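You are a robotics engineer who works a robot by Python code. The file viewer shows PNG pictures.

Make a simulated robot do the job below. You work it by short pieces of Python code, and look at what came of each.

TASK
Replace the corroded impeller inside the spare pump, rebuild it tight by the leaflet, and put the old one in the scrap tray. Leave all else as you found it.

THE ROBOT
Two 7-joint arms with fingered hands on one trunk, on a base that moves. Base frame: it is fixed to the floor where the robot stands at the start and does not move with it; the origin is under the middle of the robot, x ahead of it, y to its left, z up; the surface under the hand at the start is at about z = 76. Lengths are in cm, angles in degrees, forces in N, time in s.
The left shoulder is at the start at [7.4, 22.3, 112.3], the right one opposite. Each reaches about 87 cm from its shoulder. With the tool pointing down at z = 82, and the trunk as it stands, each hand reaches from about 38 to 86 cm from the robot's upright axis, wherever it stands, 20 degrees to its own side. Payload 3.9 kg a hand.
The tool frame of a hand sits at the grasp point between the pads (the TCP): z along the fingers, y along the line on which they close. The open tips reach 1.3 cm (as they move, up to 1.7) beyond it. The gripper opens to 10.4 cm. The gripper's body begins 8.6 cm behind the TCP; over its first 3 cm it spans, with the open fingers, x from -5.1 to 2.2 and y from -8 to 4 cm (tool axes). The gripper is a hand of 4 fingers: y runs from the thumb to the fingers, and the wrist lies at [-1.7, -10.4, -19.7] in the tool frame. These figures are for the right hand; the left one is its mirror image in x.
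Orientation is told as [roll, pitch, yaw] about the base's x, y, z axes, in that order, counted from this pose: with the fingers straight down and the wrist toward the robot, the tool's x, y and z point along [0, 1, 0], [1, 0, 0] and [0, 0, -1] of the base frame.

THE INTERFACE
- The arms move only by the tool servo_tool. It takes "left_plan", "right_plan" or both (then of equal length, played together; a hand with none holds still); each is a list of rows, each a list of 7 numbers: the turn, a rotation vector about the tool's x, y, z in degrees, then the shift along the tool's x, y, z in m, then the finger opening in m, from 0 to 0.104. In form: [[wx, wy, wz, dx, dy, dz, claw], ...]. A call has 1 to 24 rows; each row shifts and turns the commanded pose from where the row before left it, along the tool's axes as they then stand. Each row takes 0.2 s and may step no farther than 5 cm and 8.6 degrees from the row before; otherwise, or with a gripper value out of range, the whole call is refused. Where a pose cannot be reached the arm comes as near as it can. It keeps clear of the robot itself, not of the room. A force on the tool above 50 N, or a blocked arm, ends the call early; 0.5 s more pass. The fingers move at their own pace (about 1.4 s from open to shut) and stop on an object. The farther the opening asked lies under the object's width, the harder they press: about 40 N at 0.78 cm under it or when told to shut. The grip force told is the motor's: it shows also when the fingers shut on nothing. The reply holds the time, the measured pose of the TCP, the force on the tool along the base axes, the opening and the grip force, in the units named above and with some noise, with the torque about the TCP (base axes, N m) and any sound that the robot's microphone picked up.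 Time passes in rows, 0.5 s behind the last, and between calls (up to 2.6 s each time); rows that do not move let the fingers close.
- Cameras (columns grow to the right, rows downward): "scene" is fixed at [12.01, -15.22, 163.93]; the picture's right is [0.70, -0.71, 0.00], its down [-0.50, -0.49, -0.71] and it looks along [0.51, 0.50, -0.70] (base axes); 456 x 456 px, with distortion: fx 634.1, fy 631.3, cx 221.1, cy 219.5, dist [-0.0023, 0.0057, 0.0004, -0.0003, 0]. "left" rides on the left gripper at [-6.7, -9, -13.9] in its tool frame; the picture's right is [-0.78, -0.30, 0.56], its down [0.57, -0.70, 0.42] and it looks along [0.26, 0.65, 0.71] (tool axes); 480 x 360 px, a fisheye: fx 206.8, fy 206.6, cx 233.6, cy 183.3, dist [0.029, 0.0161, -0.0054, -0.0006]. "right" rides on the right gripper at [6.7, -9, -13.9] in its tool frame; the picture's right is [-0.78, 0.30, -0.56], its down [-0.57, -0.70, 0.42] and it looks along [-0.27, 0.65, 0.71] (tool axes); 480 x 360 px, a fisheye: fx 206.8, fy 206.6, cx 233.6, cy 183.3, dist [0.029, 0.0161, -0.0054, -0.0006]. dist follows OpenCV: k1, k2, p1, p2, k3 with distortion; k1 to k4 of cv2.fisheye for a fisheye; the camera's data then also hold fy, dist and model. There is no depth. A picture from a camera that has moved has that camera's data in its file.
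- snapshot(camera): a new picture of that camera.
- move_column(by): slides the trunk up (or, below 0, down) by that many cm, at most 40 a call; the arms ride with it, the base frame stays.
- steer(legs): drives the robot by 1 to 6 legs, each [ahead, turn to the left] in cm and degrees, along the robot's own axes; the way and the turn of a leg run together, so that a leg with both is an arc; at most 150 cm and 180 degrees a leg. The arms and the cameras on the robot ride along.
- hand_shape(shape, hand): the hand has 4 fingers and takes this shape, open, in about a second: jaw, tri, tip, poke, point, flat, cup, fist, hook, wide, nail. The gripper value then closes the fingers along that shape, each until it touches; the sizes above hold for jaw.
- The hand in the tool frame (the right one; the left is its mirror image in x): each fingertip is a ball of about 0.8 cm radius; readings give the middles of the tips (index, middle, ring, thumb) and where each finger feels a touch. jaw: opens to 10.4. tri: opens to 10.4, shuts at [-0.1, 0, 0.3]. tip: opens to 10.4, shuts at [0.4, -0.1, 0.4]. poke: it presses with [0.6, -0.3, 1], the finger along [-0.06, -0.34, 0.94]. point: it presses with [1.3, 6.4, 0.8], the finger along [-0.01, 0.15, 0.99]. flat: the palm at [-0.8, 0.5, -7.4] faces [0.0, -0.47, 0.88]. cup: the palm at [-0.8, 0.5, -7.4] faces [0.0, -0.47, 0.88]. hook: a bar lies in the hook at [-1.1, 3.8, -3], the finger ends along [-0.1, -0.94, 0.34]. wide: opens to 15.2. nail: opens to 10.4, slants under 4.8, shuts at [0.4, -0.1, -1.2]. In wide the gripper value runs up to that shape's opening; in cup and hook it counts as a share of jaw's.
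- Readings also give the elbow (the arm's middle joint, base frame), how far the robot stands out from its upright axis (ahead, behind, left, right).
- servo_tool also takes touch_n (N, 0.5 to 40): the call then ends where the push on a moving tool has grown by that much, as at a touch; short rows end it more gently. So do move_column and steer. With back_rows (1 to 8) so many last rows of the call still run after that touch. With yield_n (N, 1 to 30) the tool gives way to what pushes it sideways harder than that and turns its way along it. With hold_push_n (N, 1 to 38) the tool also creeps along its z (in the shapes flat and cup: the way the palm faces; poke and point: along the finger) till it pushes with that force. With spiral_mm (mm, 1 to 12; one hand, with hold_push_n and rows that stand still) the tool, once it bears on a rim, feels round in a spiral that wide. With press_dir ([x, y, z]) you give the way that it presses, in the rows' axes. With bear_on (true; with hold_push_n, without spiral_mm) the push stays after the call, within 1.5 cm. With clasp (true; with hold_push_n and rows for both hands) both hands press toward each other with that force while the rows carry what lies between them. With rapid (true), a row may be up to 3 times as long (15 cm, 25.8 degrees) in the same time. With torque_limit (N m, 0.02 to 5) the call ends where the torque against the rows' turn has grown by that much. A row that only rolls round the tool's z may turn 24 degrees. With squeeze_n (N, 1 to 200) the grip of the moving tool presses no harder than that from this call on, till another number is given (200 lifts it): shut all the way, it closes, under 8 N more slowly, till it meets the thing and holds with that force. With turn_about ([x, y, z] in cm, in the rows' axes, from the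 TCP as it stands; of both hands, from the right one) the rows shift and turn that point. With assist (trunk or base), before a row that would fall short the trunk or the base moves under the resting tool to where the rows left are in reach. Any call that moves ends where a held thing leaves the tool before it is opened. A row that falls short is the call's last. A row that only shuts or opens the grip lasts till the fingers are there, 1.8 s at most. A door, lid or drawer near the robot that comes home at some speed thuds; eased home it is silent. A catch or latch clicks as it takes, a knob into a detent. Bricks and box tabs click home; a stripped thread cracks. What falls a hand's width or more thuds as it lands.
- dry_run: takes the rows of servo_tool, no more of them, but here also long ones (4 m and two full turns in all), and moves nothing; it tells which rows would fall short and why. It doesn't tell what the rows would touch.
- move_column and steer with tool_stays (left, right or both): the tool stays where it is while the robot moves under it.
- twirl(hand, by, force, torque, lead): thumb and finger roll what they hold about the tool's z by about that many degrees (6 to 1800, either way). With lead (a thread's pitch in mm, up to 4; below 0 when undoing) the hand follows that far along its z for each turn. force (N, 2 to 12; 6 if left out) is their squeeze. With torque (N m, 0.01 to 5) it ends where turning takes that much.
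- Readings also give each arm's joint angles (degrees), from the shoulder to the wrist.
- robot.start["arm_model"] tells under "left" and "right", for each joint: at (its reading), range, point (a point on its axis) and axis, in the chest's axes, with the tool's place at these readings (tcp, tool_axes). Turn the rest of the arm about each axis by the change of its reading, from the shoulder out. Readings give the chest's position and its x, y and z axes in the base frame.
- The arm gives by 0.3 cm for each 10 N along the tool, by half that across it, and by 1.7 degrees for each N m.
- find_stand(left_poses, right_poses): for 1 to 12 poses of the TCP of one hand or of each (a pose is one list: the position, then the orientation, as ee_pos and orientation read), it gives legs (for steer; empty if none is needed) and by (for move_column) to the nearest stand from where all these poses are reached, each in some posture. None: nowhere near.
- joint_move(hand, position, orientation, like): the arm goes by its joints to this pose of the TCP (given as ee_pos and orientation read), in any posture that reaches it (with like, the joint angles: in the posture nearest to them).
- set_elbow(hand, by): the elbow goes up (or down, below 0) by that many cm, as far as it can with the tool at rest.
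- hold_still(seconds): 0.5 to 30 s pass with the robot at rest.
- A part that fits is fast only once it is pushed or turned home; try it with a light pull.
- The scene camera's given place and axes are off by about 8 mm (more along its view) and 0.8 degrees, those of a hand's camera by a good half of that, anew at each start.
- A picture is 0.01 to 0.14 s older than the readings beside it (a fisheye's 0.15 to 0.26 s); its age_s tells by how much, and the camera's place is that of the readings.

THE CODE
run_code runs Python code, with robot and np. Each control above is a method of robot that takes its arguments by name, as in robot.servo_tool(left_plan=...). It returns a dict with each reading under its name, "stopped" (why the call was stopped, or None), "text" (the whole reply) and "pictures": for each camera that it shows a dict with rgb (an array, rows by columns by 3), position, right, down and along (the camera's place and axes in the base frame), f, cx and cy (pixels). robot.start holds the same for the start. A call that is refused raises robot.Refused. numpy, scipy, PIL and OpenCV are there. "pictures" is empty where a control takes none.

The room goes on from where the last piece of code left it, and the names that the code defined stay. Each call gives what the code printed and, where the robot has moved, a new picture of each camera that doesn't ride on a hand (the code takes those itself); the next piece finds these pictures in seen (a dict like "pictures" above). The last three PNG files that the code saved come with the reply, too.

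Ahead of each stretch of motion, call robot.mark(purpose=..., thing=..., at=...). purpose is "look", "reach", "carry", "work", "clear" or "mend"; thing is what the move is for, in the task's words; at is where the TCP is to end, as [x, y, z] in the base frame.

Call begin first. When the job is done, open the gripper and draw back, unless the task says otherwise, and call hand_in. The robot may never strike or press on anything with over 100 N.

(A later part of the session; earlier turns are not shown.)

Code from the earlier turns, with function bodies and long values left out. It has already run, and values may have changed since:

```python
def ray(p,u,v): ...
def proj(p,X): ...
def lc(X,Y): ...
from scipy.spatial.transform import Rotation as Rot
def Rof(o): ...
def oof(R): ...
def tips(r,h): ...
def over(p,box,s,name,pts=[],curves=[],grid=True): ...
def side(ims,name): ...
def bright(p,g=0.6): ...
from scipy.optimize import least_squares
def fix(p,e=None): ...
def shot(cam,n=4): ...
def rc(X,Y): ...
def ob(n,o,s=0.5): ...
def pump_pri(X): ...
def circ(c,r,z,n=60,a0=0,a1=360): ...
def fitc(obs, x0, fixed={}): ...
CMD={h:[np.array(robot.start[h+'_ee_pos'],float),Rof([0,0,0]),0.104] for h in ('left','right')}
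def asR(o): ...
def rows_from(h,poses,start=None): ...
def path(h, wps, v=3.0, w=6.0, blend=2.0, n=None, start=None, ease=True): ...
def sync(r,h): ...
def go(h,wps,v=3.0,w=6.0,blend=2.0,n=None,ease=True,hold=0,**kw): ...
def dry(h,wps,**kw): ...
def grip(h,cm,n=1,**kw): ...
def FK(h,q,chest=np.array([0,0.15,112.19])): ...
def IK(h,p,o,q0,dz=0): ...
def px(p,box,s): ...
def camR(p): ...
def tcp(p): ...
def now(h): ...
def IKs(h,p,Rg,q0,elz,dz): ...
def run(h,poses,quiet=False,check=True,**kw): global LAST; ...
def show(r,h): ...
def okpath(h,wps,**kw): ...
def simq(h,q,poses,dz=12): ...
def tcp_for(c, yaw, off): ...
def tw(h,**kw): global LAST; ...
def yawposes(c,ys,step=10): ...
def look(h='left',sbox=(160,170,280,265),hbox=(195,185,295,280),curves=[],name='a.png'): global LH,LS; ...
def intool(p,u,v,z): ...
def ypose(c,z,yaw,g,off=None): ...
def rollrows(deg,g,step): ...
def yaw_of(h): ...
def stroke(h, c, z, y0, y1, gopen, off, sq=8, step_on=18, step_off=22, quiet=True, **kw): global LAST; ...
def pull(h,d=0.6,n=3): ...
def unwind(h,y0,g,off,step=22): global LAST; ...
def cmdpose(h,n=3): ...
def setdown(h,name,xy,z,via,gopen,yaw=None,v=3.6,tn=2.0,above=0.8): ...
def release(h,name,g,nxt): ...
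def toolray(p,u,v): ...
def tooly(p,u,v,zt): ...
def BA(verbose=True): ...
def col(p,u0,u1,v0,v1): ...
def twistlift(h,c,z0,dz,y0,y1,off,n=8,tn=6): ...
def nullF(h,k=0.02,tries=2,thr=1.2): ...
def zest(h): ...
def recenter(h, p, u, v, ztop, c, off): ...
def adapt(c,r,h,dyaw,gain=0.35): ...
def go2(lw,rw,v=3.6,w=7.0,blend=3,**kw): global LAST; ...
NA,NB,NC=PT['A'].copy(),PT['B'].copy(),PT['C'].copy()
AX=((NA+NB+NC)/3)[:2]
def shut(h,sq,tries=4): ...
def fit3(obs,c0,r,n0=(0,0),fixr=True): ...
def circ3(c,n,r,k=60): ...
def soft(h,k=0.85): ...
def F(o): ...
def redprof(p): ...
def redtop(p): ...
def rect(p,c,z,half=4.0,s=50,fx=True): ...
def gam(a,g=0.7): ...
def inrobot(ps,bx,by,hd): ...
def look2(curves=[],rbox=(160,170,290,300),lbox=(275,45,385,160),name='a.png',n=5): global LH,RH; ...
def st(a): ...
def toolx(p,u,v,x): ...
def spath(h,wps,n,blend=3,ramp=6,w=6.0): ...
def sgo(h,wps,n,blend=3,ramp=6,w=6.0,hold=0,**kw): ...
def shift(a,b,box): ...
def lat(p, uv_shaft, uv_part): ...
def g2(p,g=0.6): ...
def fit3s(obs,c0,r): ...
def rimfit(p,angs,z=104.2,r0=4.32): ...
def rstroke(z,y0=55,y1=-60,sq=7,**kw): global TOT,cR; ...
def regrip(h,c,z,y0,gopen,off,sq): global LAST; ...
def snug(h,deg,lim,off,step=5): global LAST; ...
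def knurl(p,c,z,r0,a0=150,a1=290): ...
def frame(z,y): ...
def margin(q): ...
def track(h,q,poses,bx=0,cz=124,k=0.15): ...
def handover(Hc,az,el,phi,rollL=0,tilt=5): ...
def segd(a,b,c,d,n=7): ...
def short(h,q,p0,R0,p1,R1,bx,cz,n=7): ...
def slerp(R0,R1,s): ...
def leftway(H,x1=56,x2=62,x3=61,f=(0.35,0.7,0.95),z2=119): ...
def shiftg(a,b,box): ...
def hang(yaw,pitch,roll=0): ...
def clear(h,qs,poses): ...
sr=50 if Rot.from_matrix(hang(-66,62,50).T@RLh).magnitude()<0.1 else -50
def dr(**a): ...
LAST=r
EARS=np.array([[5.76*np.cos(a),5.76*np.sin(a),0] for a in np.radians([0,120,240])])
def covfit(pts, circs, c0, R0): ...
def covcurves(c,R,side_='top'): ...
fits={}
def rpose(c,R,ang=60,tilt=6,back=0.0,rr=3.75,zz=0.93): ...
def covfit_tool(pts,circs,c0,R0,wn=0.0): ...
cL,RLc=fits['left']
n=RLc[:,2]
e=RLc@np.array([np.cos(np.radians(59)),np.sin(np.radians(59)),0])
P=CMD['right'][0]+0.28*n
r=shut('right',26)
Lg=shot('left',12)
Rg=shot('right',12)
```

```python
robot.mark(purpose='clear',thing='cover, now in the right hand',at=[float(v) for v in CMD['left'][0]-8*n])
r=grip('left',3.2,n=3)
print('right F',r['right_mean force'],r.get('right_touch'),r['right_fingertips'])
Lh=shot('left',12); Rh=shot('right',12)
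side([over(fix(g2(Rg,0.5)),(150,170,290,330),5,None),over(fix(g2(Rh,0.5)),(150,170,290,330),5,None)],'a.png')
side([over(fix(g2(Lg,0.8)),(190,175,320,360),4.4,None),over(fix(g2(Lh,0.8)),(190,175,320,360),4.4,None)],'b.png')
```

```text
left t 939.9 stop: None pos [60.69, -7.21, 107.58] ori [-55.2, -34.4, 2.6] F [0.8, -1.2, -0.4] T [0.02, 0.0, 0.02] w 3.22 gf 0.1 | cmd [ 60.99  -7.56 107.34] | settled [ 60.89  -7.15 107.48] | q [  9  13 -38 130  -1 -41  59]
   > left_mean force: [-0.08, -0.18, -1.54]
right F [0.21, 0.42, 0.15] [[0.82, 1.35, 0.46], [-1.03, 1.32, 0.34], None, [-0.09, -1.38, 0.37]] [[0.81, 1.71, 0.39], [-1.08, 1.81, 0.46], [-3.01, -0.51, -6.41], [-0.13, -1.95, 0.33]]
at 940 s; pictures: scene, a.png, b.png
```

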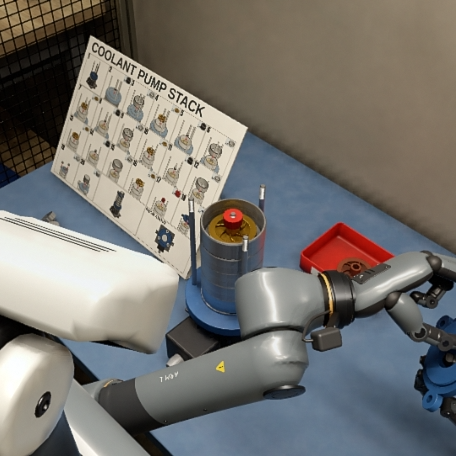

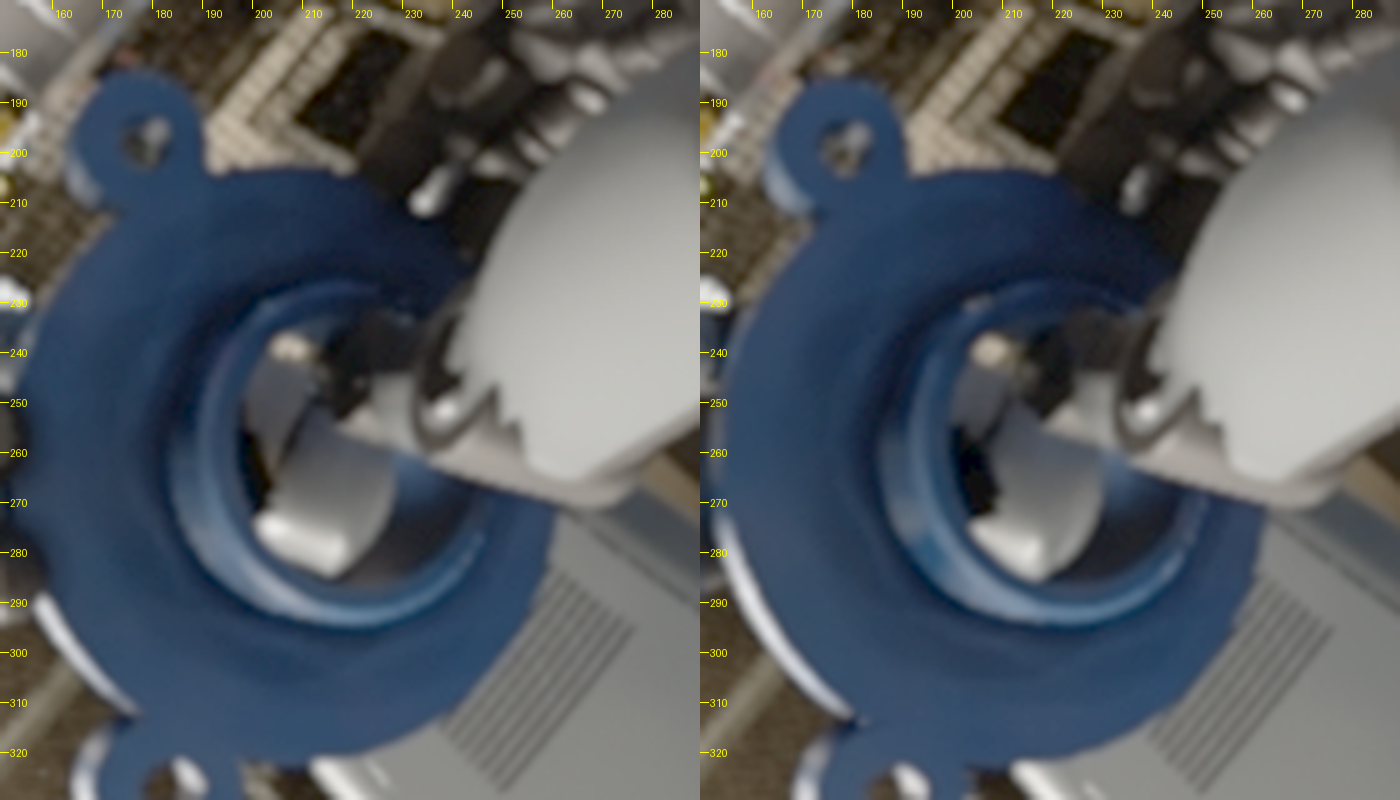

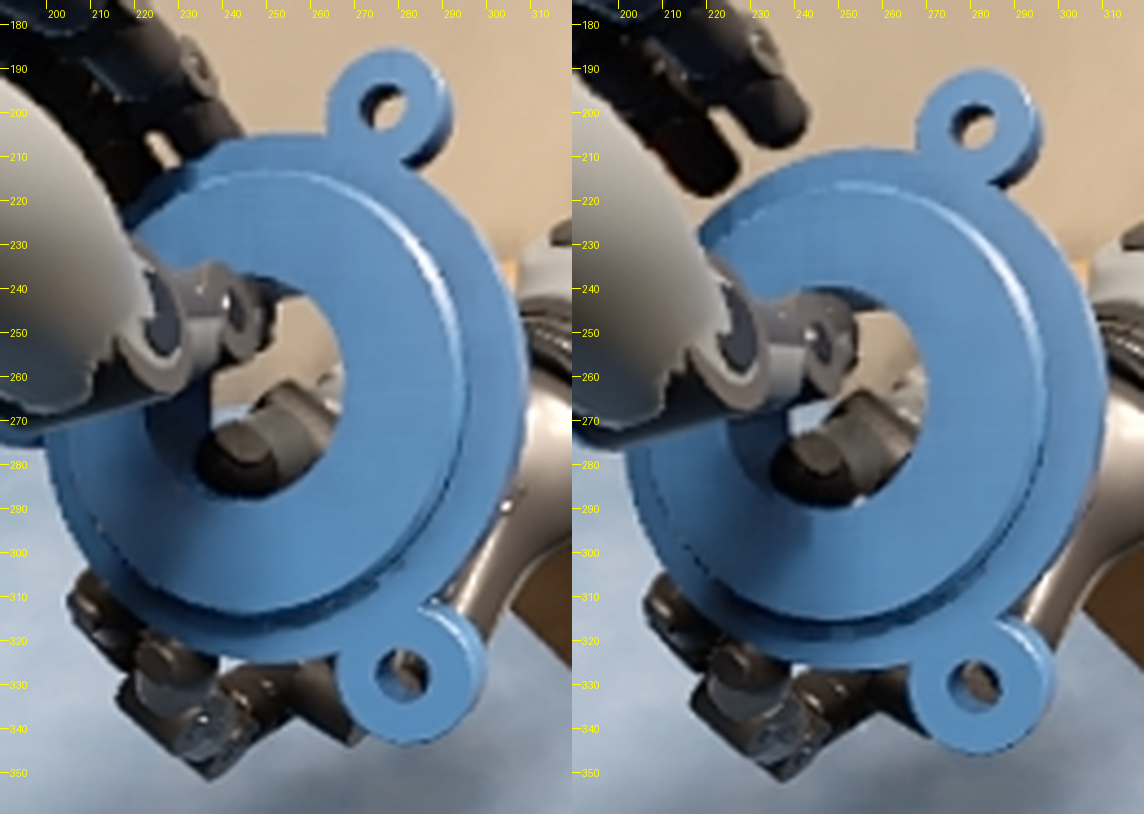

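```python
def tiltR(yaw,t=6): return asR(yaw)@Rot.from_euler('x',t,degrees=True).as_matrix()
print(np.round(tiltR(0),2))
soft('left')
pLn=CMD['left'][0].copy()
r=go('left',[(pLn-7.5*n,None,3.2)],v=2.0,quiet=True); print('right F',r['right_wrist_force'],r.get('right_touch'))
Rh2=shot('right',10)
Rmid=tiltR(-15); print('turn',np.degrees(Rot.from_matrix(Rmid@CMD['right'][1].T).magnitude()))
WL=[([61,9,118],hang(-60,50,0.8*sr),3.4),([63,28,119],hang(-50,35,0.4*sr),3.6),([59.5,43,113],hang(-42,5,0),3.8),([59.5,43.5,109],hang(-40,0,0),3.8)]
pl=spath('left',WL,24,3,3)
pr=spath('right',[(np.array([62,-5,104]),Rmid)],22,2,5,w=8); pr=[tuple(CMD['right'])]*2+pr
a=dict(left_plan=rows_from('left',pl),right_plan=rows_from('right',pr))
for k in a: rw=np.array(a[k]); print(k,np.linalg.norm(rw[:,:3],axis=1).max(),np.linalg.norm(rw[:,3:6],axis=1).max())
print(dr(**a))
qs=simq('left',r['left_joint angles'],inrobot(pl,9.2,0,0),dz=r['chest position'][2]-112.19); print(np.round(qs[3::4]).astype(int)); print(clear('left',qs,pl))
pf=np.array([*(np.array(AX[:2])+3.75*np.array([np.cos(np.radians(59)),np.sin(np.radians(59))])),106])
pr2=path('right',[(np.array([62,-5,104]),Rmid),([61,10,113],tiltR(25)),(pf+[0,0,6],tiltR(59)),(pf,tiltR(59)),(pf,tiltR(66))],n=24)
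print(dr(right_plan=rows_from('right',pr2)))
qs=simq('right',r['right_joint angles'],inrobot(pr2,9.2,0,0),dz=r['chest position'][2]-112.19); print(np.round(qs[2::3]).astype(int))
side([over(fix(g2(Rh,0.5)),(150,170,290,330),5,None),over(fix(g2(Rh2,0.5)),(150,170,290,330),5,None)],'a.png')
```

```text
[[ 0.    0.99 -0.1 ]
 [ 1.    0.    0.  ]
 [ 0.   -0.1  -0.99]]
right F [-1.2, -0.3, 0.4] [[0.79, 1.32, 0.44], [-1.06, 1.3, 0.41], None, [-0.19, -1.37, 0.31]]
turn 119.5690238727712
left_plan 5.161064946352953 0.02633841241237267
right_plan 7.174141432366304 0.0029081988267420787
ok
[[ 12  32 -20 145  22 -52  57]
 [ 16  47   0 143  51 -57  45]
 [ 13  54  18 134  77 -63  21]
 [ 13  60  27 121  92 -76   0]
 [ 14  69  26 107  97 -92 -18]
 [ 12  70  22 106  93 -93 -21]]
[ 4.5 17.1  7.7  6.3 26.5 38.5  9.1]
right hand would fall short: row 23, 24 (row 23: joint 7 at its end (1 is at the shoulder); short by 0.7 cm an
[[  55   59  -64   78  -38   82 -115]
 [  70   62  -67   84  -59   79 -112]
 [  83   62  -72   93  -81   79 -106]
 [  95   58  -77  104 -104   84  -98]
 [  99   48  -72   95  -98   80 -119]
 [ 102   32  -69   79  -93   75 -143]
 [ 104    9  -66   54  -88   70 -171]
 [  98    7  -68   54  -88   65 -180]]
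at 941 s; pictures: scene, a.png
```

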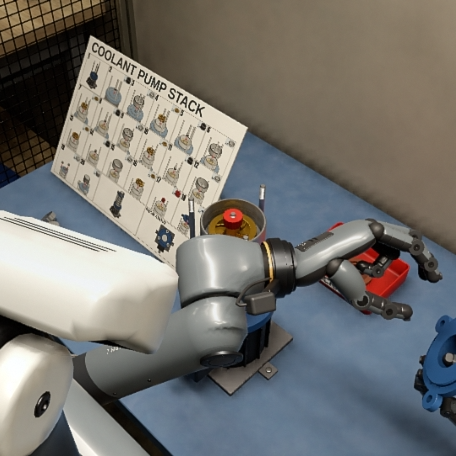

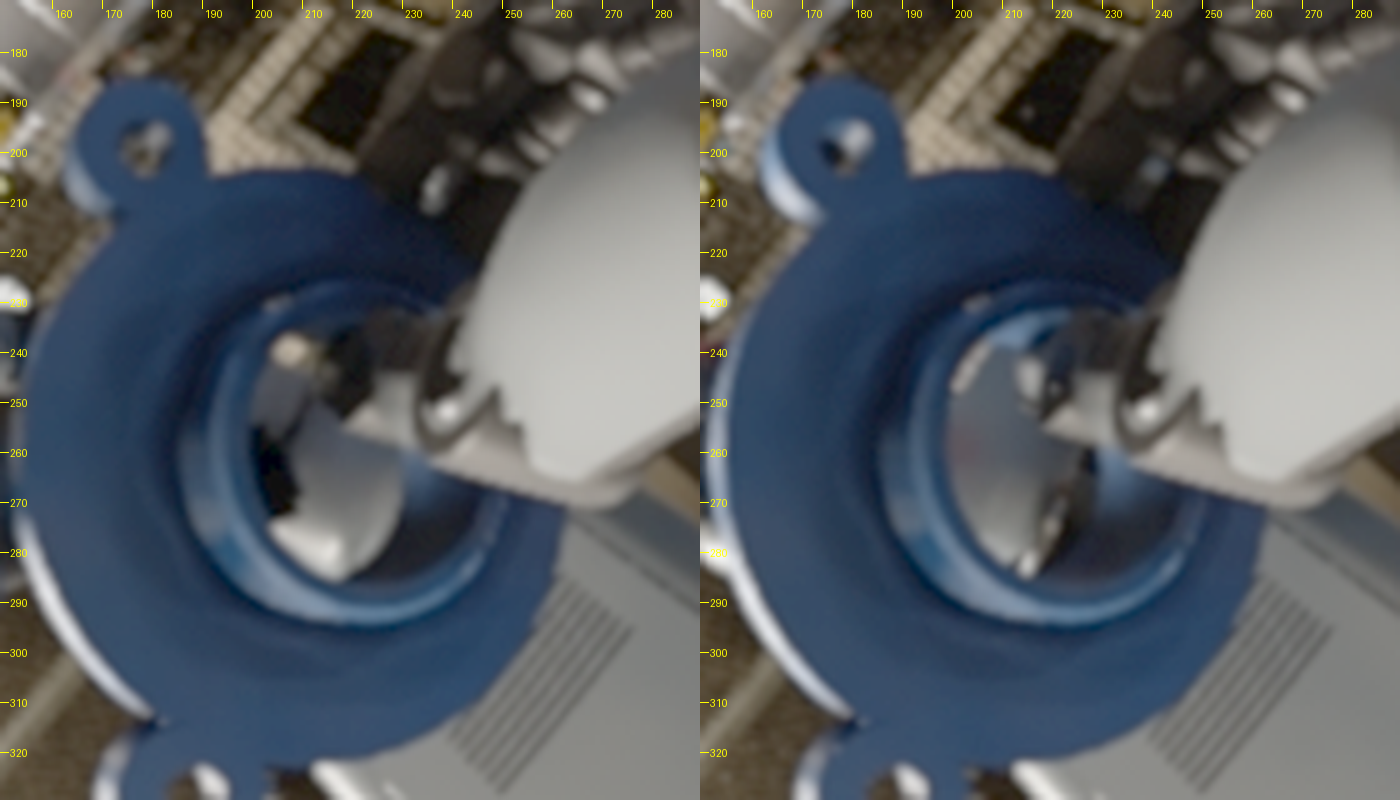

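```python
def ikel(h,p,R,q0,elz,bx_,hd,cz_):
    (p2,R2,_),=inrobot([(np.array(p,float),R,0)],bx_,0,hd)
    return IKs(h,p2,R2,np.array(q0,float),elz,cz_-112.19)
for hd in (0,10,20):
  for cz_ in (110,118,126):
    out=[]
    for de in (4,10,14):
        q,err=ikel('right',pf+[0,0,1],tiltR(59),[104,9,-66,54,-88,70,-165],cz_+de+(126-cz_)*0.35,9.2,hd,cz_); out.append((np.round(q).astype(int).tolist(),round(float(err),1)))
    print(hd,cz_,out)
```

```text
0 110 [([107, 8, -63, 49, -87, 73, -174], 0.0), ([122, 12, -92, 51, -55, 60, -178], 0.0), ([133, 12, -113, 56, -27, 51, -186], 0.0)]
0 118 [([102, 9, -71, 56, -88, 64, -171], 0.0), ([116, 12, -95, 57, -60, 52, -174], 0.0), ([127, 10, -113, 60, -35, 43, -183], 0.0)]
0 126 [([98, 8, -79, 57, -88, 56, -169], 0.0), ([112, 8, -101, 59, -61, 43, -173], 0.0), ([123, 6, -119, 62, -33, 33, -183], 0.0)]
10 110 [([102, 23, -64, 63, -89, 74, -166], 0.0), ([116, 27, -88, 64, -66, 62, -168], 0.0), ([126, 27, -105, 66, -47, 53, -174], 0.0)]
10 118 [([97, 24, -71, 69, -92, 66, -162], 0.0), ([110, 26, -91, 70, -72, 54, -164], 0.0), ([121, 26, -106, 71, -54, 45, -169], 0.0)]
10 126 [([93, 23, -77, 70, -95, 58, -160], 0.0), ([106, 24, -97, 71, -75, 46, -161], 0.0), ([116, 22, -111, 72, -57, 36, -167], 0.0)]
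20 110 [([98, 38, -65, 75, -91, 76, -159], 0.0), ([112, 42, -86, 76, -73, 63, -161], 0.0), ([123, 42, -103, 77, -58, 55, -165], 0.0)]
20 118 [([93, 39, -70, 81, -94, 68, -156], 0.0), ([107, 41, -90, 81, -79, 56, -157], 0.0), ([117, 41, -104, 82, -66, 47, -160], 0.0)]
20 126 [([88, 38, -76, 82, -99, 60, -153], 0.0), ([102, 39, -94, 82, -85, 48, -153], 0.0), ([112, 37, -108, 83, -72, 39, -155], 0.0)]
at 941 s; pictures: none, as the robot has not moved
```

```python
robot.mark(purpose='carry',thing='cover onto the tie rods',at=[float(pf[0]),float(pf[1]),106.5])
r=robot.servo_tool(**a); LAST=r; CMD['left']=list(pl[-1]); CMD['right']=list(pr[-1]); show(r,'left'); show(r,'right'); print(r['right_fingertips'],r['left_elbow'])
Ri=shot('right',16)
side([over(fix(g2(Rh2,0.5)),(140,170,290,350),4.5,None),over(fix(g2(Ri,0.8)),(140,170,290,350),4.5,None)],'a.png')
```

```text
left t 946.7 stop: None pos [59.64, 43.42, 108.92] ori [-0.1, -0.2, -40.0] F [0.6, 0.2, -0.2] T [-0.01, -0.02, -0.04] w 3.73 gf 0.1 | cmd [ 59.5  43.5 109. ] | settled [ 59.67  43.4  108.96] | q [-20 103  31 102 123 -65 -30]
right t 946.7 stop: None pos [61.91, -4.94, 104.05] ori [0.2, 6.1, -14.9] F [0.1, 0.8, -4.1] T [-0.06, -0.22, -0.01] w 1.79 gf 25.9 | cmd [ 62.  -5. 104.] | settled [ 62.08  -4.87 104.16] | q [  96   58  -78  105 -105   84  -97]
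   > right_touch: [[0.78, 1.16, 0.46], [-1.03, 1.23, 0.44], -, [0.04, -1.58, 0.36]]
[[0.79, 1.72, 0.39], [-1.07, 1.7, 0.39], [-3.01, -0.51, -6.41], [-0.02, -1.97, 0.24]] [17.67, 50.18, 125.04]
at 947 s; pictures: scene, a.png
```

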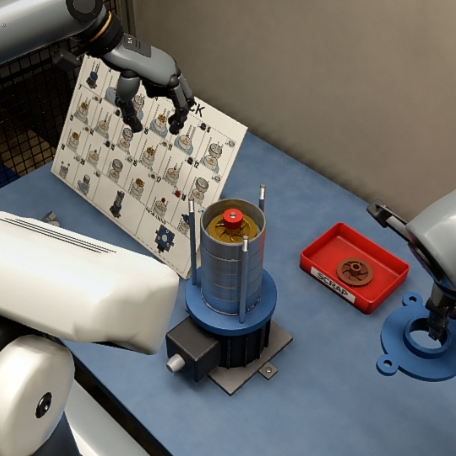

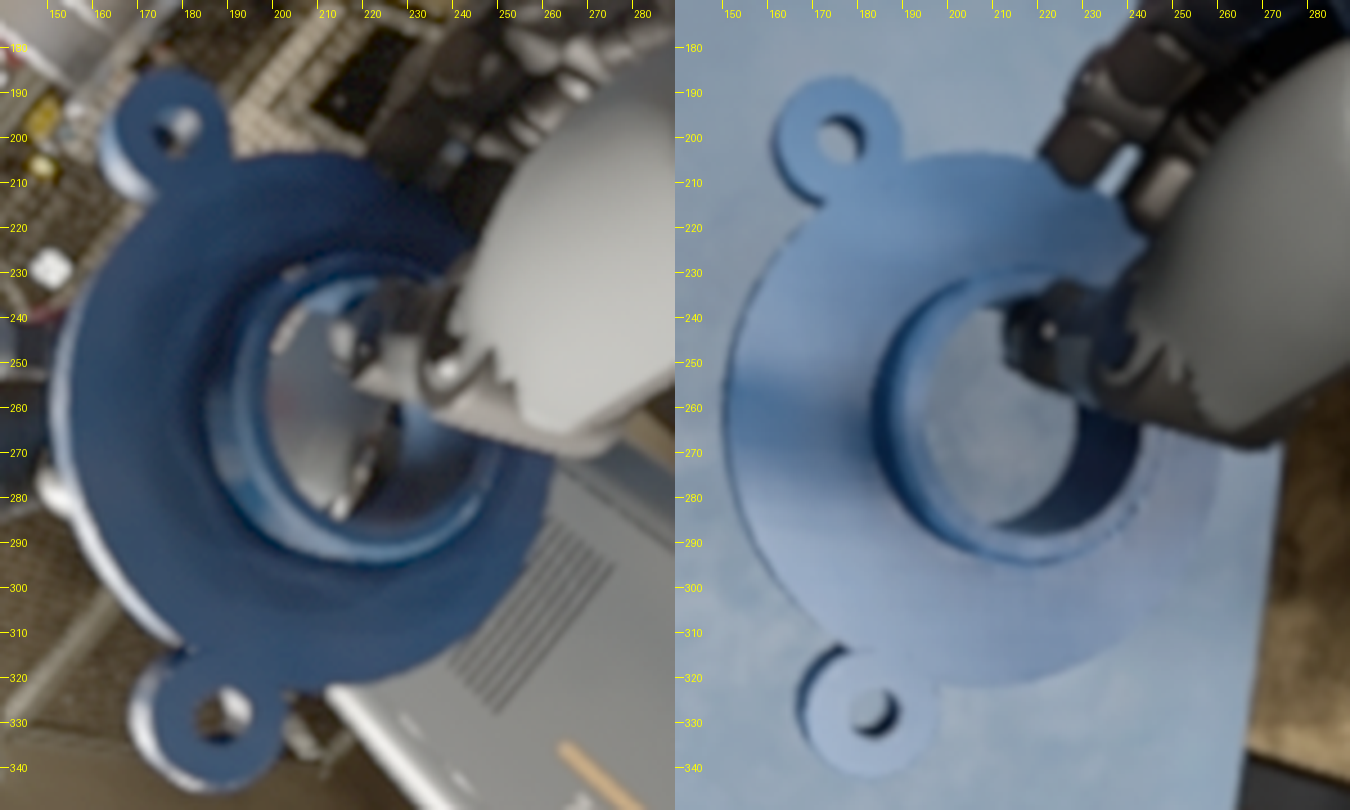

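```python
r=robot.steer(legs=[[0,20]],tool_stays='both'); LAST=r; print(r['stopped'],r['robot x, y, heading'],r['chest position'])
show(r,'left'); show(r,'right'); print(r['left_elbow'],r['right_elbow'])
Rj=shot('right',24); Sj=shot('scene',24)
print(shiftg(Ri,Rj,(160,300,205,348)),shiftg(Ri,Rj,(155,182,200,222)))
brr=(142,178,272,350); bs=(366,280,456,390)
over(fix(g2(Rj,1.0)),brr,6,'a.png'); over(fix(g2(Sj,0.8)),bs,9,'b.png')
```

```text
None [9.52, -0.07, 20.2] [9.3, 0.04, 117.89]
left t 950.7 stop: None pos [59.78, 43.3, 108.85] ori [0.1, 0.1, -39.8] F [-0.1, 0.5, 0.4] T [0.0, 0.03, -0.01] w 3.73 gf 0.0 | cmd [ 59.5  43.5 109. ] | settled [ 59.82  43.34 108.93] | q [-64 147  68  77 147 -56 -45]
right t 950.7 stop: None pos [61.93, -5.03, 104.07] ori [0.1, 6.0, -15.2] F [0.3, 0.9, -5.0] T [-0.03, -0.18, 0.02] w 1.74 gf 25.9 | cmd [ 62.  -5. 104.] | settled [ 61.99  -4.91 104.16] | q [  90   90  -78  122 -103   86  -92]
   > right_touch: [[0.77, 1.16, 0.41], [-0.99, 1.22, 0.53], -, [-0.1, -1.62, 0.24]]
[18.39, 45.07, 132.9] [44.31, -37.37, 128.48]
[2.72 1.06] [0.14 1.22]
at 951 s; pictures: scene, a.png, b.png
```

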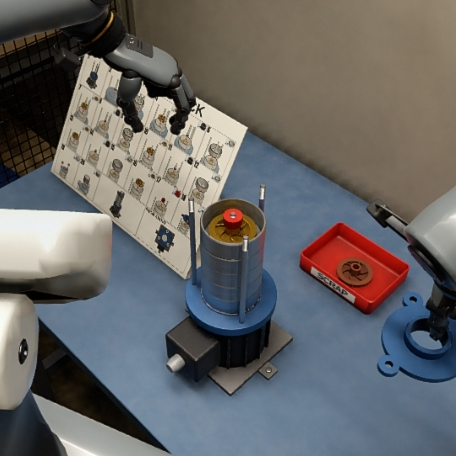

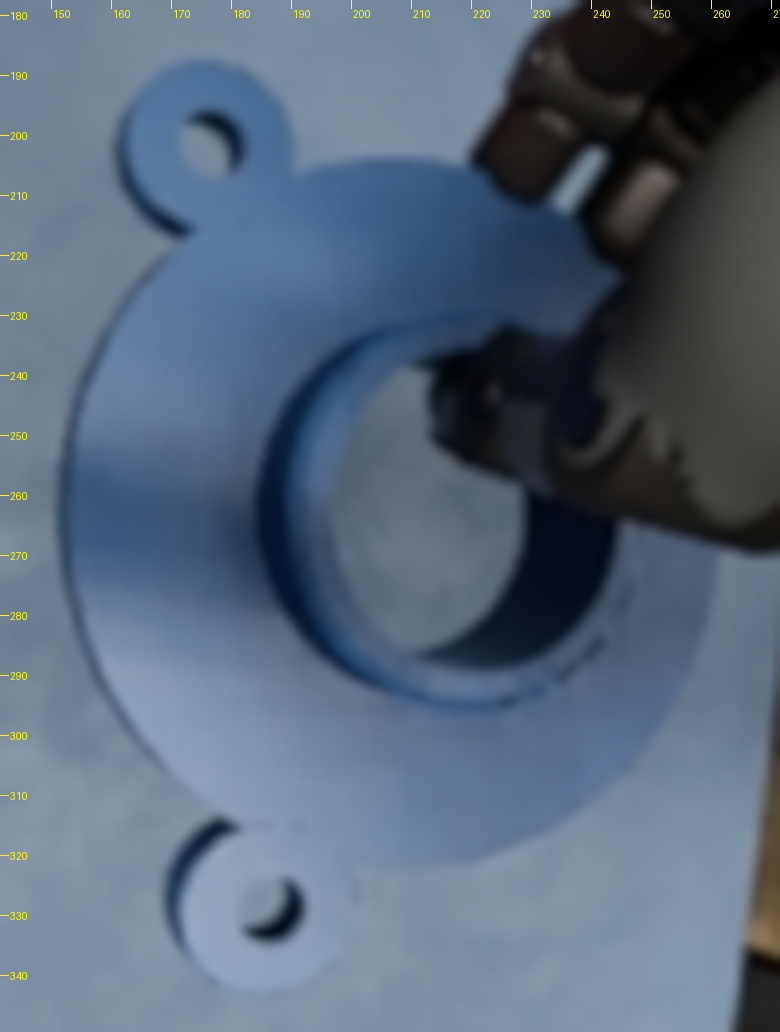

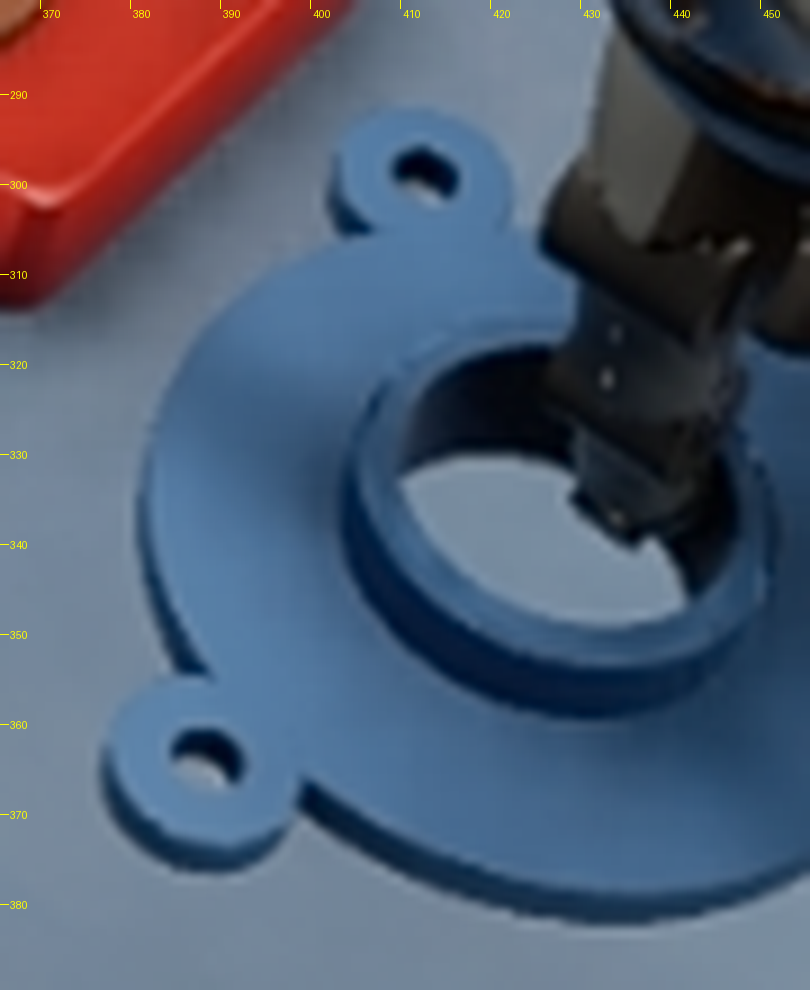

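```python
fr=px(Rj,brr,6); fs=px(Sj,bs,9)
Rp=[(fr(212,144),0.7),(fr(272,907),0.7)]
Rc_=[([fr(*q) for q in [(333,500),(345,430),(385,375),(617,530),(600,595),(555,650),(490,670),(420,657),(365,610),(340,555)]],2.07,2.2),
     ([fr(*q) for q in [(527,500),(522,550),(495,605),(450,645)]],2.07,-0.35),
     ([fr(*q) for q in [(300,175),(400,157),(460,165),(718,560),(690,680),(630,775),(550,835),(450,868)]],5.0,0.62),
     ([fr(*q) for q in [(150,248),(90,350),(58,500),(75,630),(130,735)]],5.0,0.0)]
Sp=[(fs(425,175),0.7),(fs(208,759),0.7)]
Sc_=[([fs(*q) for q in [(398,440),(420,392),(475,355),(540,343),(735,505),(735,555),(695,605),(610,626),(520,610),(440,555),(403,490)]],2.07,2.2),
     ([fs(*q) for q in [(410,470),(480,454),(550,460),(660,540),(688,598)]],2.07,-0.35),
     ([fs(*q) for q in [(310,815),(420,885),(540,918),(650,923),(780,900),(138,510),(150,600)]],5.0,0.0),
     ([fs(*q) for q in [(305,775),(420,850),(540,885),(650,892),(780,865),(170,375),(240,290),(330,240)]],5.0,0.62)]
pr_,Rr_=now('right'); e_=Rr_[:,1].copy(); e_[2]=0; e_/=np.linalg.norm(e_)
R0c=Rot.from_euler('z',np.degrees(np.arctan2(e_[1],e_[0]))-60,degrees=True).as_matrix(); c0=pr_-3.75*e_-[0,0,0.9]
for nm,p_,c_ in (('right',Rp,Rc_),('scene',Sp,Sc_),('both',Rp+Sp,Rc_+Sc_)):
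    c,R,res=covfit(p_,c_,c0,R0c); fits[nm]=(c,R); print(nm,c,'tilt',np.degrees(R[:2,2]),'yaw',round(np.degrees(np.arctan2(R[1,0],R[0,0])),1),'rms',round(float(np.sqrt((res**2).mean())),3),'tips',np.round((tips(LAST,'right')-c)@R,2)[[0,1,3]].tolist())
```

```text
right [ 58.41  -4.08 103.08] tilt [0.33 0.28] yaw -73.5 rms 0.047 tips [[2.12, 4.94, 0.45], [3.69, 3.94, 0.44], [0.93, 1.33, 0.86]]
scene [ 58.78  -3.98 102.56] tilt [-1.85 -1.48] yaw -72.8 rms 0.054 tips [[2.15, 4.56, 0.8], [3.71, 3.55, 0.86], [0.91, 1.0, 1.34]]
both [ 58.41  -4.09 103.07] tilt [-1.29 -0.4 ] yaw -73.0 rms 0.06 tips [[2.15, 4.93, 0.32], [3.71, 3.92, 0.34], [0.93, 1.36, 0.83]]
at 951 s; pictures: none, as the robot has not moved
```

```python
cN,RN_=fits['both']; RN_=slerp(fits['right'][1],RN_,0.6)
def tool_for(cN,RN_,ct,Rt,h='right'):
    D=Rt@RN_.T; p,R=now(h); p=0.5*(p+np.array(LAST[h+'_ee_pos']))
    return ct+D@(p-cN),D@R
RT=Rot.from_euler('z',-1.0,degrees=True).as_matrix()
pT,RTt=tool_for(cN,RN_,np.array([AX[0],AX[1],108.3]),RT); print(pT,oof(RTt))
soft('right')
W=[([62,0,109.5],slerp(CMD['right'][1],RTt,0.2)),([61,12,113],slerp(CMD['right'][1],RTt,0.6)),(pT+[0,0,2.6],RTt),(pT,RTt)]
r=sgo('right',W,n=24,blend=2.5,ramp=6); print(r['right_elbow'],[l for l in r['text'].split('\n') if 'allow' in l])
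Rk=shot('right',24); Sk=shot('scene',24); Lk=shot('left',24)
cv=[np.array([[c_[0],c_[1],z] for z in np.arange(107,110,0.25)]) for c_ in (NA,NB,NC)]
side([over(fix(g2(Rk,0.8)),(142,178,272,350),4.6,None,curves=cv),over(fix(g2(Sk,0.8)),(175,160,285,260),7,None,curves=cv)],'a.png')
c=proj(fix(Lk),np.array([[AX[0],AX[1],108]]))[0]; bl=(int(c[0])-60,int(c[1])-55,int(c[0])+60,int(c[1])+55)
over(fix(g2(Lk,0.8)),bl,8,'b.png',curves=cv)
```

```text
[ 58.45  27.8  109.31] [-0.16  6.57 56.89]
right t 956.2 stop: None pos [58.46, 27.87, 109.05] ori [-0.1, 6.5, 56.7] F [0.0, 0.1, -4.2] T [0.11, -0.08, 0.0] w 1.74 gf 25.8 | cmd [ 58.45  27.8  109.31] | settled [ 58.51  27.96 109.5 ] | q [  96   39  -71   80  -92   70 -153]
   > right_touch: [[0.82, 1.24, 0.42], [-0.97, 1.27, 0.45], -, [-0.01, -1.46, 0.15]]
[53.39, -13.93, 126.5] ["right joints allow a turn about the tool's z of: [110.0, -10.0]"]
at 956 s; pictures: scene, a.png, b.png
```

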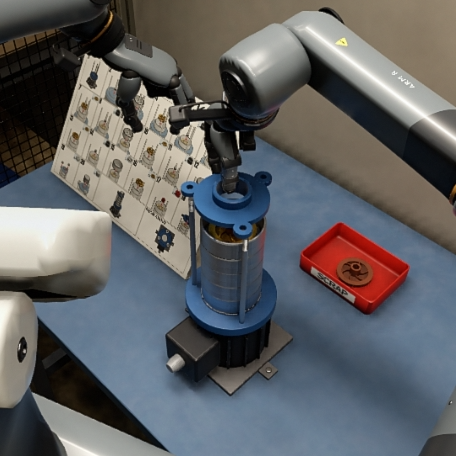

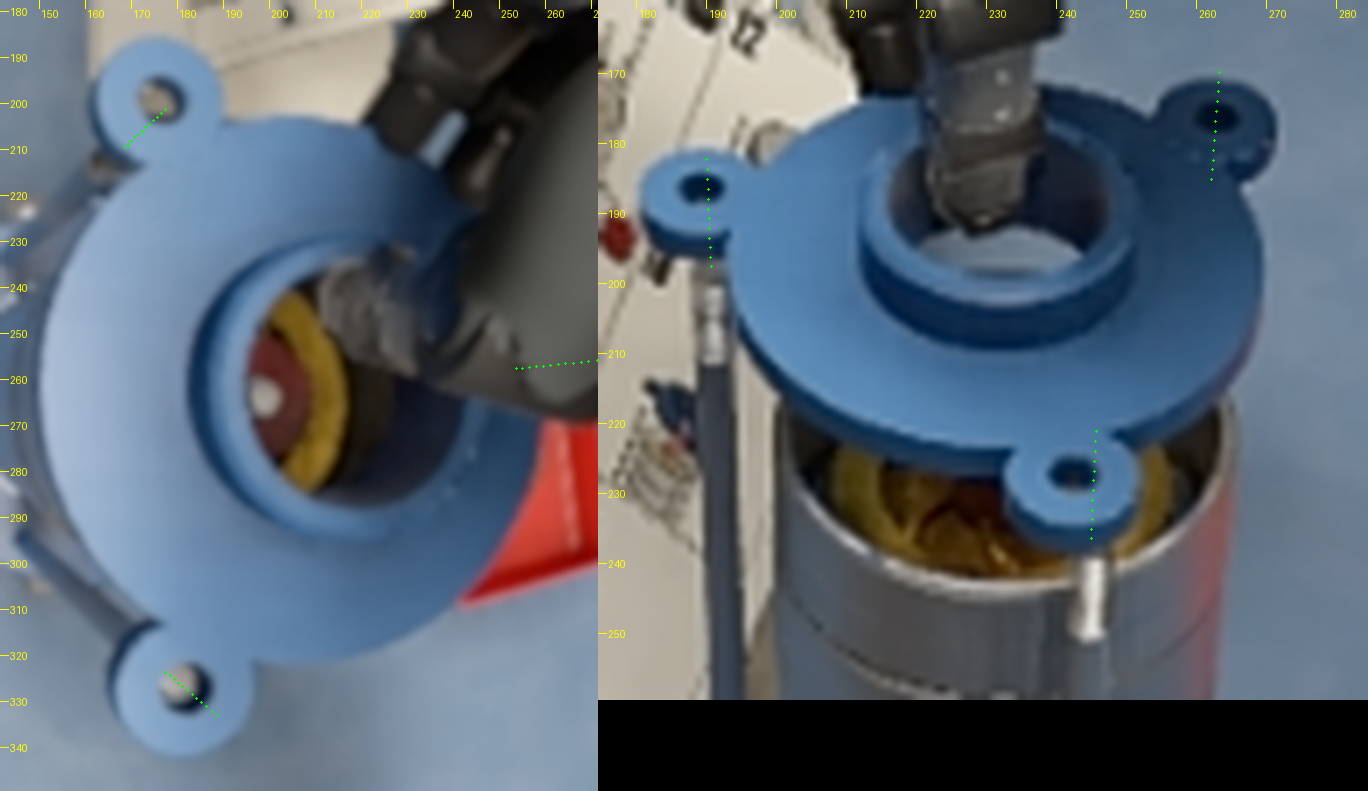

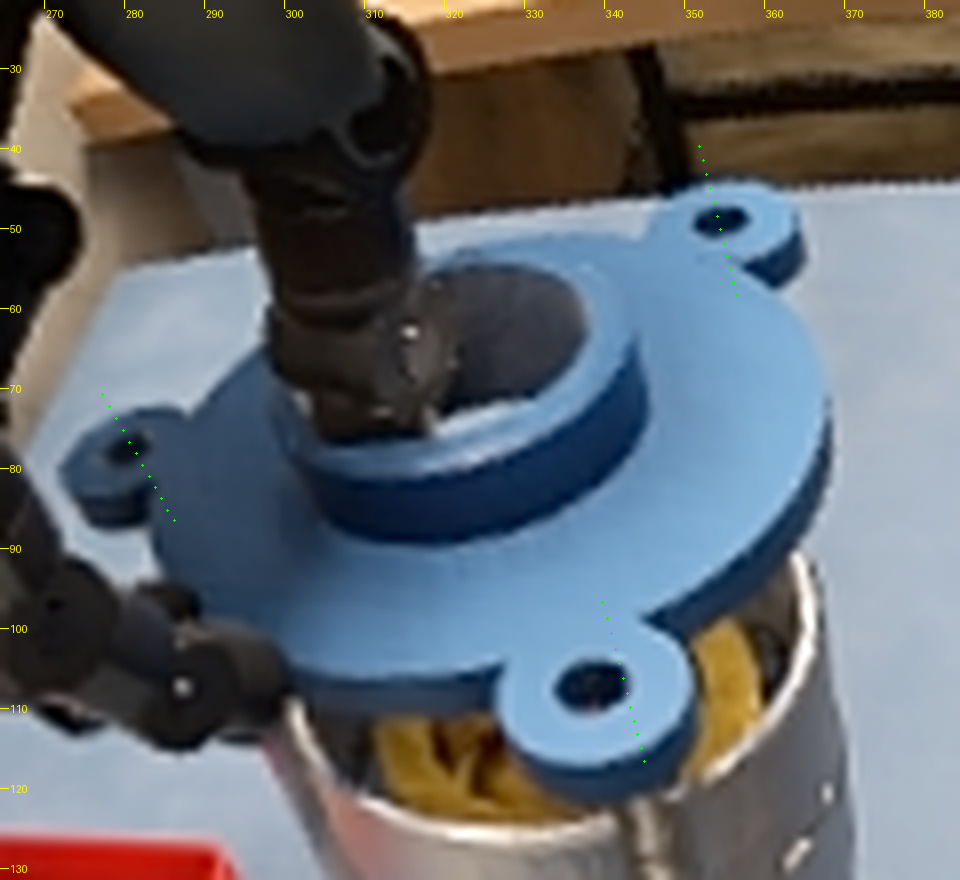

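```python
def crops(p,cs,h=9,s=26,g=0.8):
    ims=[]; fs_=[]
    for (u_,v_) in cs:
        b=(int(u_)-h,int(v_)-h,int(u_)+h,int(v_)+h+8); ims.append(over(fix(g2(p,g)),b,s,None)); fs_.append(px(p,b,s))
    return ims,fs_
i1,f1=crops(Sk,[(189,187),(243,229),(262,177)]); side(i1,'a.png')
i2,f2=crops(Lk,[(340,108),(354,49),(280,77)],h=11,s=21); side(i2,'b.png')
i3,f3=crops(Rk,[(173,201),(180,323),(199,262)],h=13,s=18); side(i3,'c.png')
```

```text
at 956 s; pictures: a.png, b.png, c.png
```

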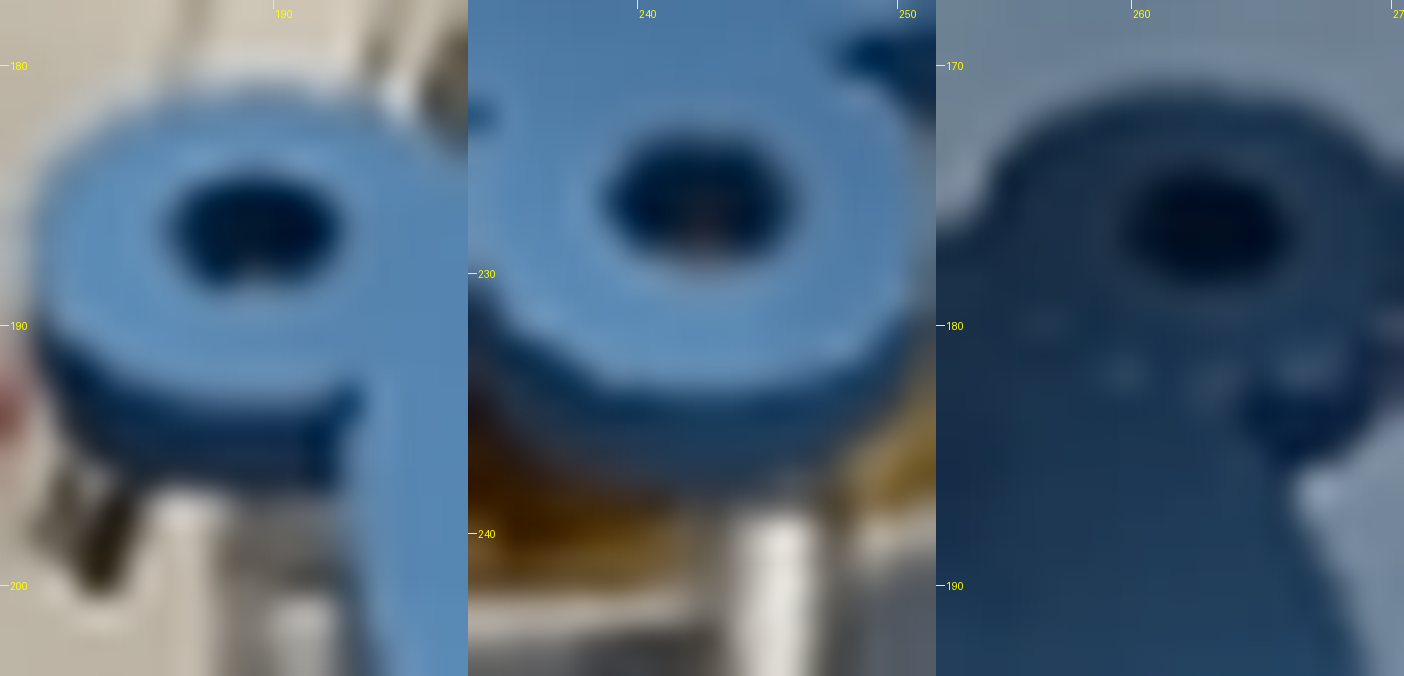

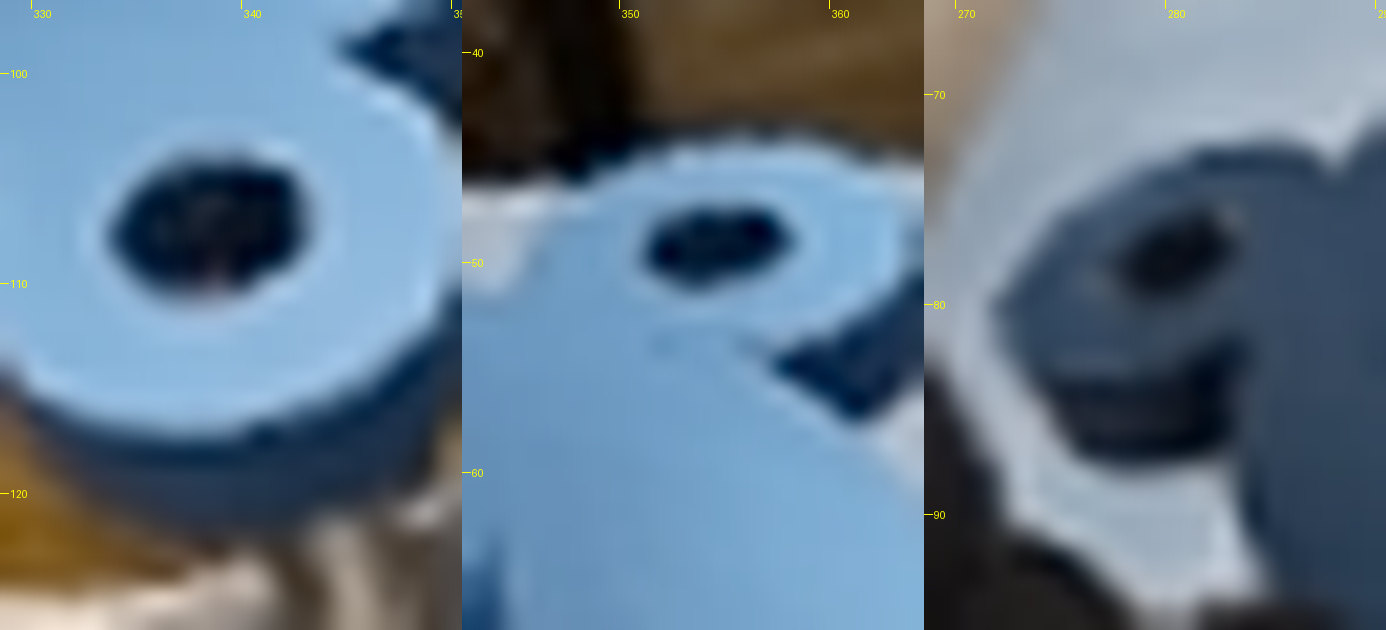

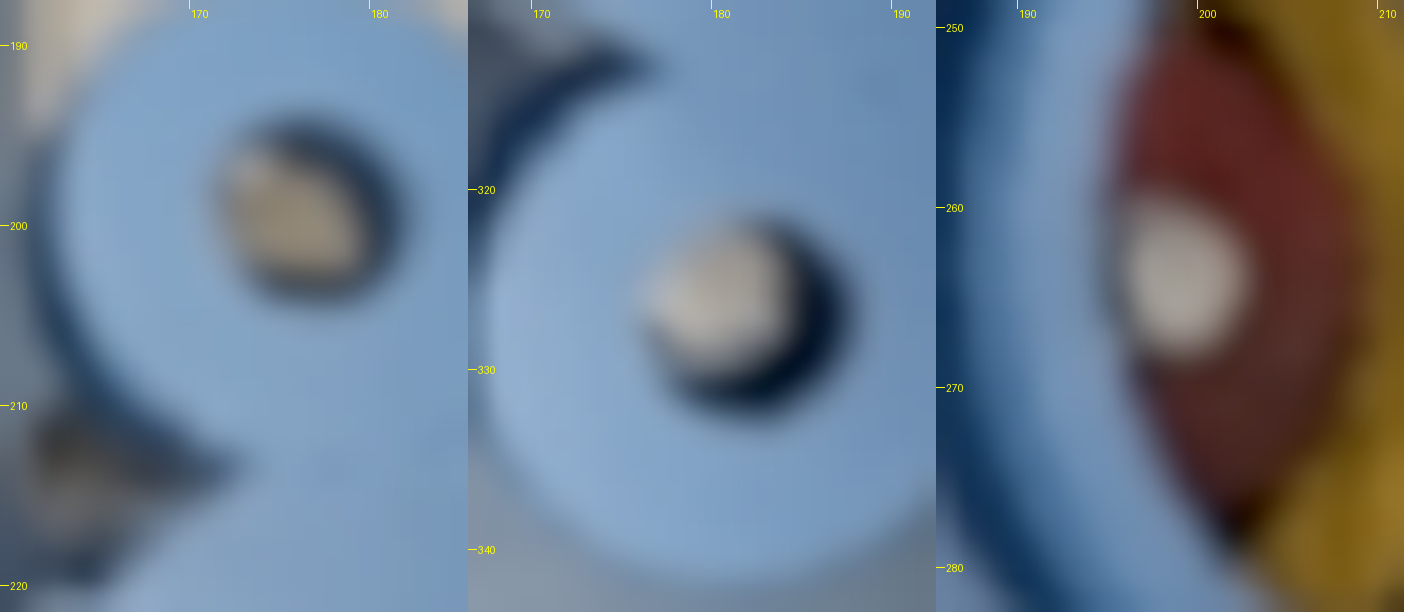

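```python
ROD=np.array([[*NC[:2],106.98],[*NA[:2],106.98],[*NB[:2],106.98]])   # ears 0,1,2
def earfit(views,c0,R0,prior=0.15):
    # views: list of (list of (obs, ear index or 3D point), weight, free shift?)
    V=[[(ray(fix(o[0]),o[1],o[2]),k) for o,k in v] for v,w,fr_ in views]
    def un(x): return x[:3],Rot.from_rotvec(x[3:6]).as_matrix()@R0
    def res(x):
        c,R=un(x); out=[]; j=6
        for (v,w,fr_),rays in zip(views,V):
            s=np.zeros(3)
            if fr_: s=x[j:j+3]; j+=3; out+=list(s*0.03/prior)
            for (o,d),k in rays:
                X=c+R@(EARS[k]+[0,0,0.7]) if np.isscalar(k) else np.array(k)
                out+=list(w*np.cross(X-o-s,d))
        return out
    nx=6+3*sum(1 for v in views if v[2]); x0=np.zeros(nx); x0[:3]=c0
    s=least_squares(res,x0); c,R=un(s.x)
    print('centre',np.round(c,2),'tilt',np.round(np.degrees(R[:2,2]),1),'yaw',round(np.degrees(np.arctan2(R[1,0],R[0,0])),2),'shifts',np.round(s.x[6:],2),'max res',round(float(np.abs(s.fun).max()),2))
    print('  ear - rod (C,A,B)',np.round(c+EARS@R.T-ROD,2).tolist()); return c,R
vs=([(f1[0](254,231),1),(f1[1](232,203),2),(f1[2](272,231),0)],1.0,False)
vl=([(f2[0](210,228),1),(f2[1](255,247),2),(f2[2](252,254),0)],1.0,True)
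vr=([(f3[0](310,208),1),(f3[1](280,320),2),(f3[2](249,275),[AX[0],AX[1],105.6])],1.0,True)
earfit([vs,vr],[*AX[:2],108.3],RT); earfit([vs,vl],[*AX[:2],108.3],RT)
cK,RK=earfit([vs,vl,vr],[*AX[:2],108.3],RT)
```

```text
centre [ 56.41  24.83 108.04] tilt [ 0.2 -0.9] yaw -3.11 shifts [-0.05 -0.05 -0.39] max res 0.08
  ear - rod (C,A,B) [[-0.13, -0.06, 1.03], [0.07, 0.25, 1.15], [-0.29, 0.27, 1.0]]
centre [ 56.47  24.86 107.98] tilt [ 0.2 -0.7] yaw -3.18 shifts [-0.12 -0.1  -0.01] max res 0.03
  ear - rod (C,A,B) [[-0.07, -0.04, 0.98], [0.14, 0.29, 1.07], [-0.24, 0.31, 0.95]]
centre [ 56.43  24.84 108.02] tilt [ 0.2 -0.7] yaw -3.17 shifts [-0.17 -0.13  0.03 -0.04 -0.05 -0.41] max res 0.08
  ear - rod (C,A,B) [[-0.12, -0.06, 1.02], [0.09, 0.27, 1.12], [-0.28, 0.29, 0.99]]
at 956 s; pictures: none, as the robot has not moved
```

```python
def cmove(cK,RK,ct,Rt,h='right'):
    D=Rt@RK.T; p=0.5*(now(h)[0]+np.array(LAST[h+'_ee_pos'])); dp=ct+D@(p-cK)-p
    return CMD[h][0]+dp,D@CMD[h][1]
P,Rq=cmove(cK,RK,np.array([AX[0],AX[1],107.4]),RT)
r=go('right',[(P,Rq)],n=4)
Rk=shot('right',24); Sk=shot('scene',24); Lk=shot('left',24)
i1,f1=crops(Sk,[(190,190),(244,232),(262,180)]); side(i1,'a.png')
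i2,f2=crops(Lk,[(342,111),(355,52),(282,80)],h=11,s=21); side(i2,'b.png')
i3,f3=crops(Rk,[(173,201),(180,323),(202,260)],h=13,s=18); side(i3,'c.png')
```

```text
right t 957.5 stop: None pos [58.38, 27.69, 108.45] ori [-0.9, 7.2, 58.7] F [0.0, 0.3, -3.9] T [0.16, -0.07, -0.02] w 1.74 gf 25.5 | cmd [ 58.43  27.72 108.65] | settled [ 58.35  27.75 108.66] | q [  96   39  -71   80  -92   69 -156]
   > right_touch: [[0.79, 1.17, 0.4], [-1.03, 1.18, 0.49], -, [-0.05, -1.45, 0.16]]
at 957 s; pictures: scene, a.png, b.png, c.png
```

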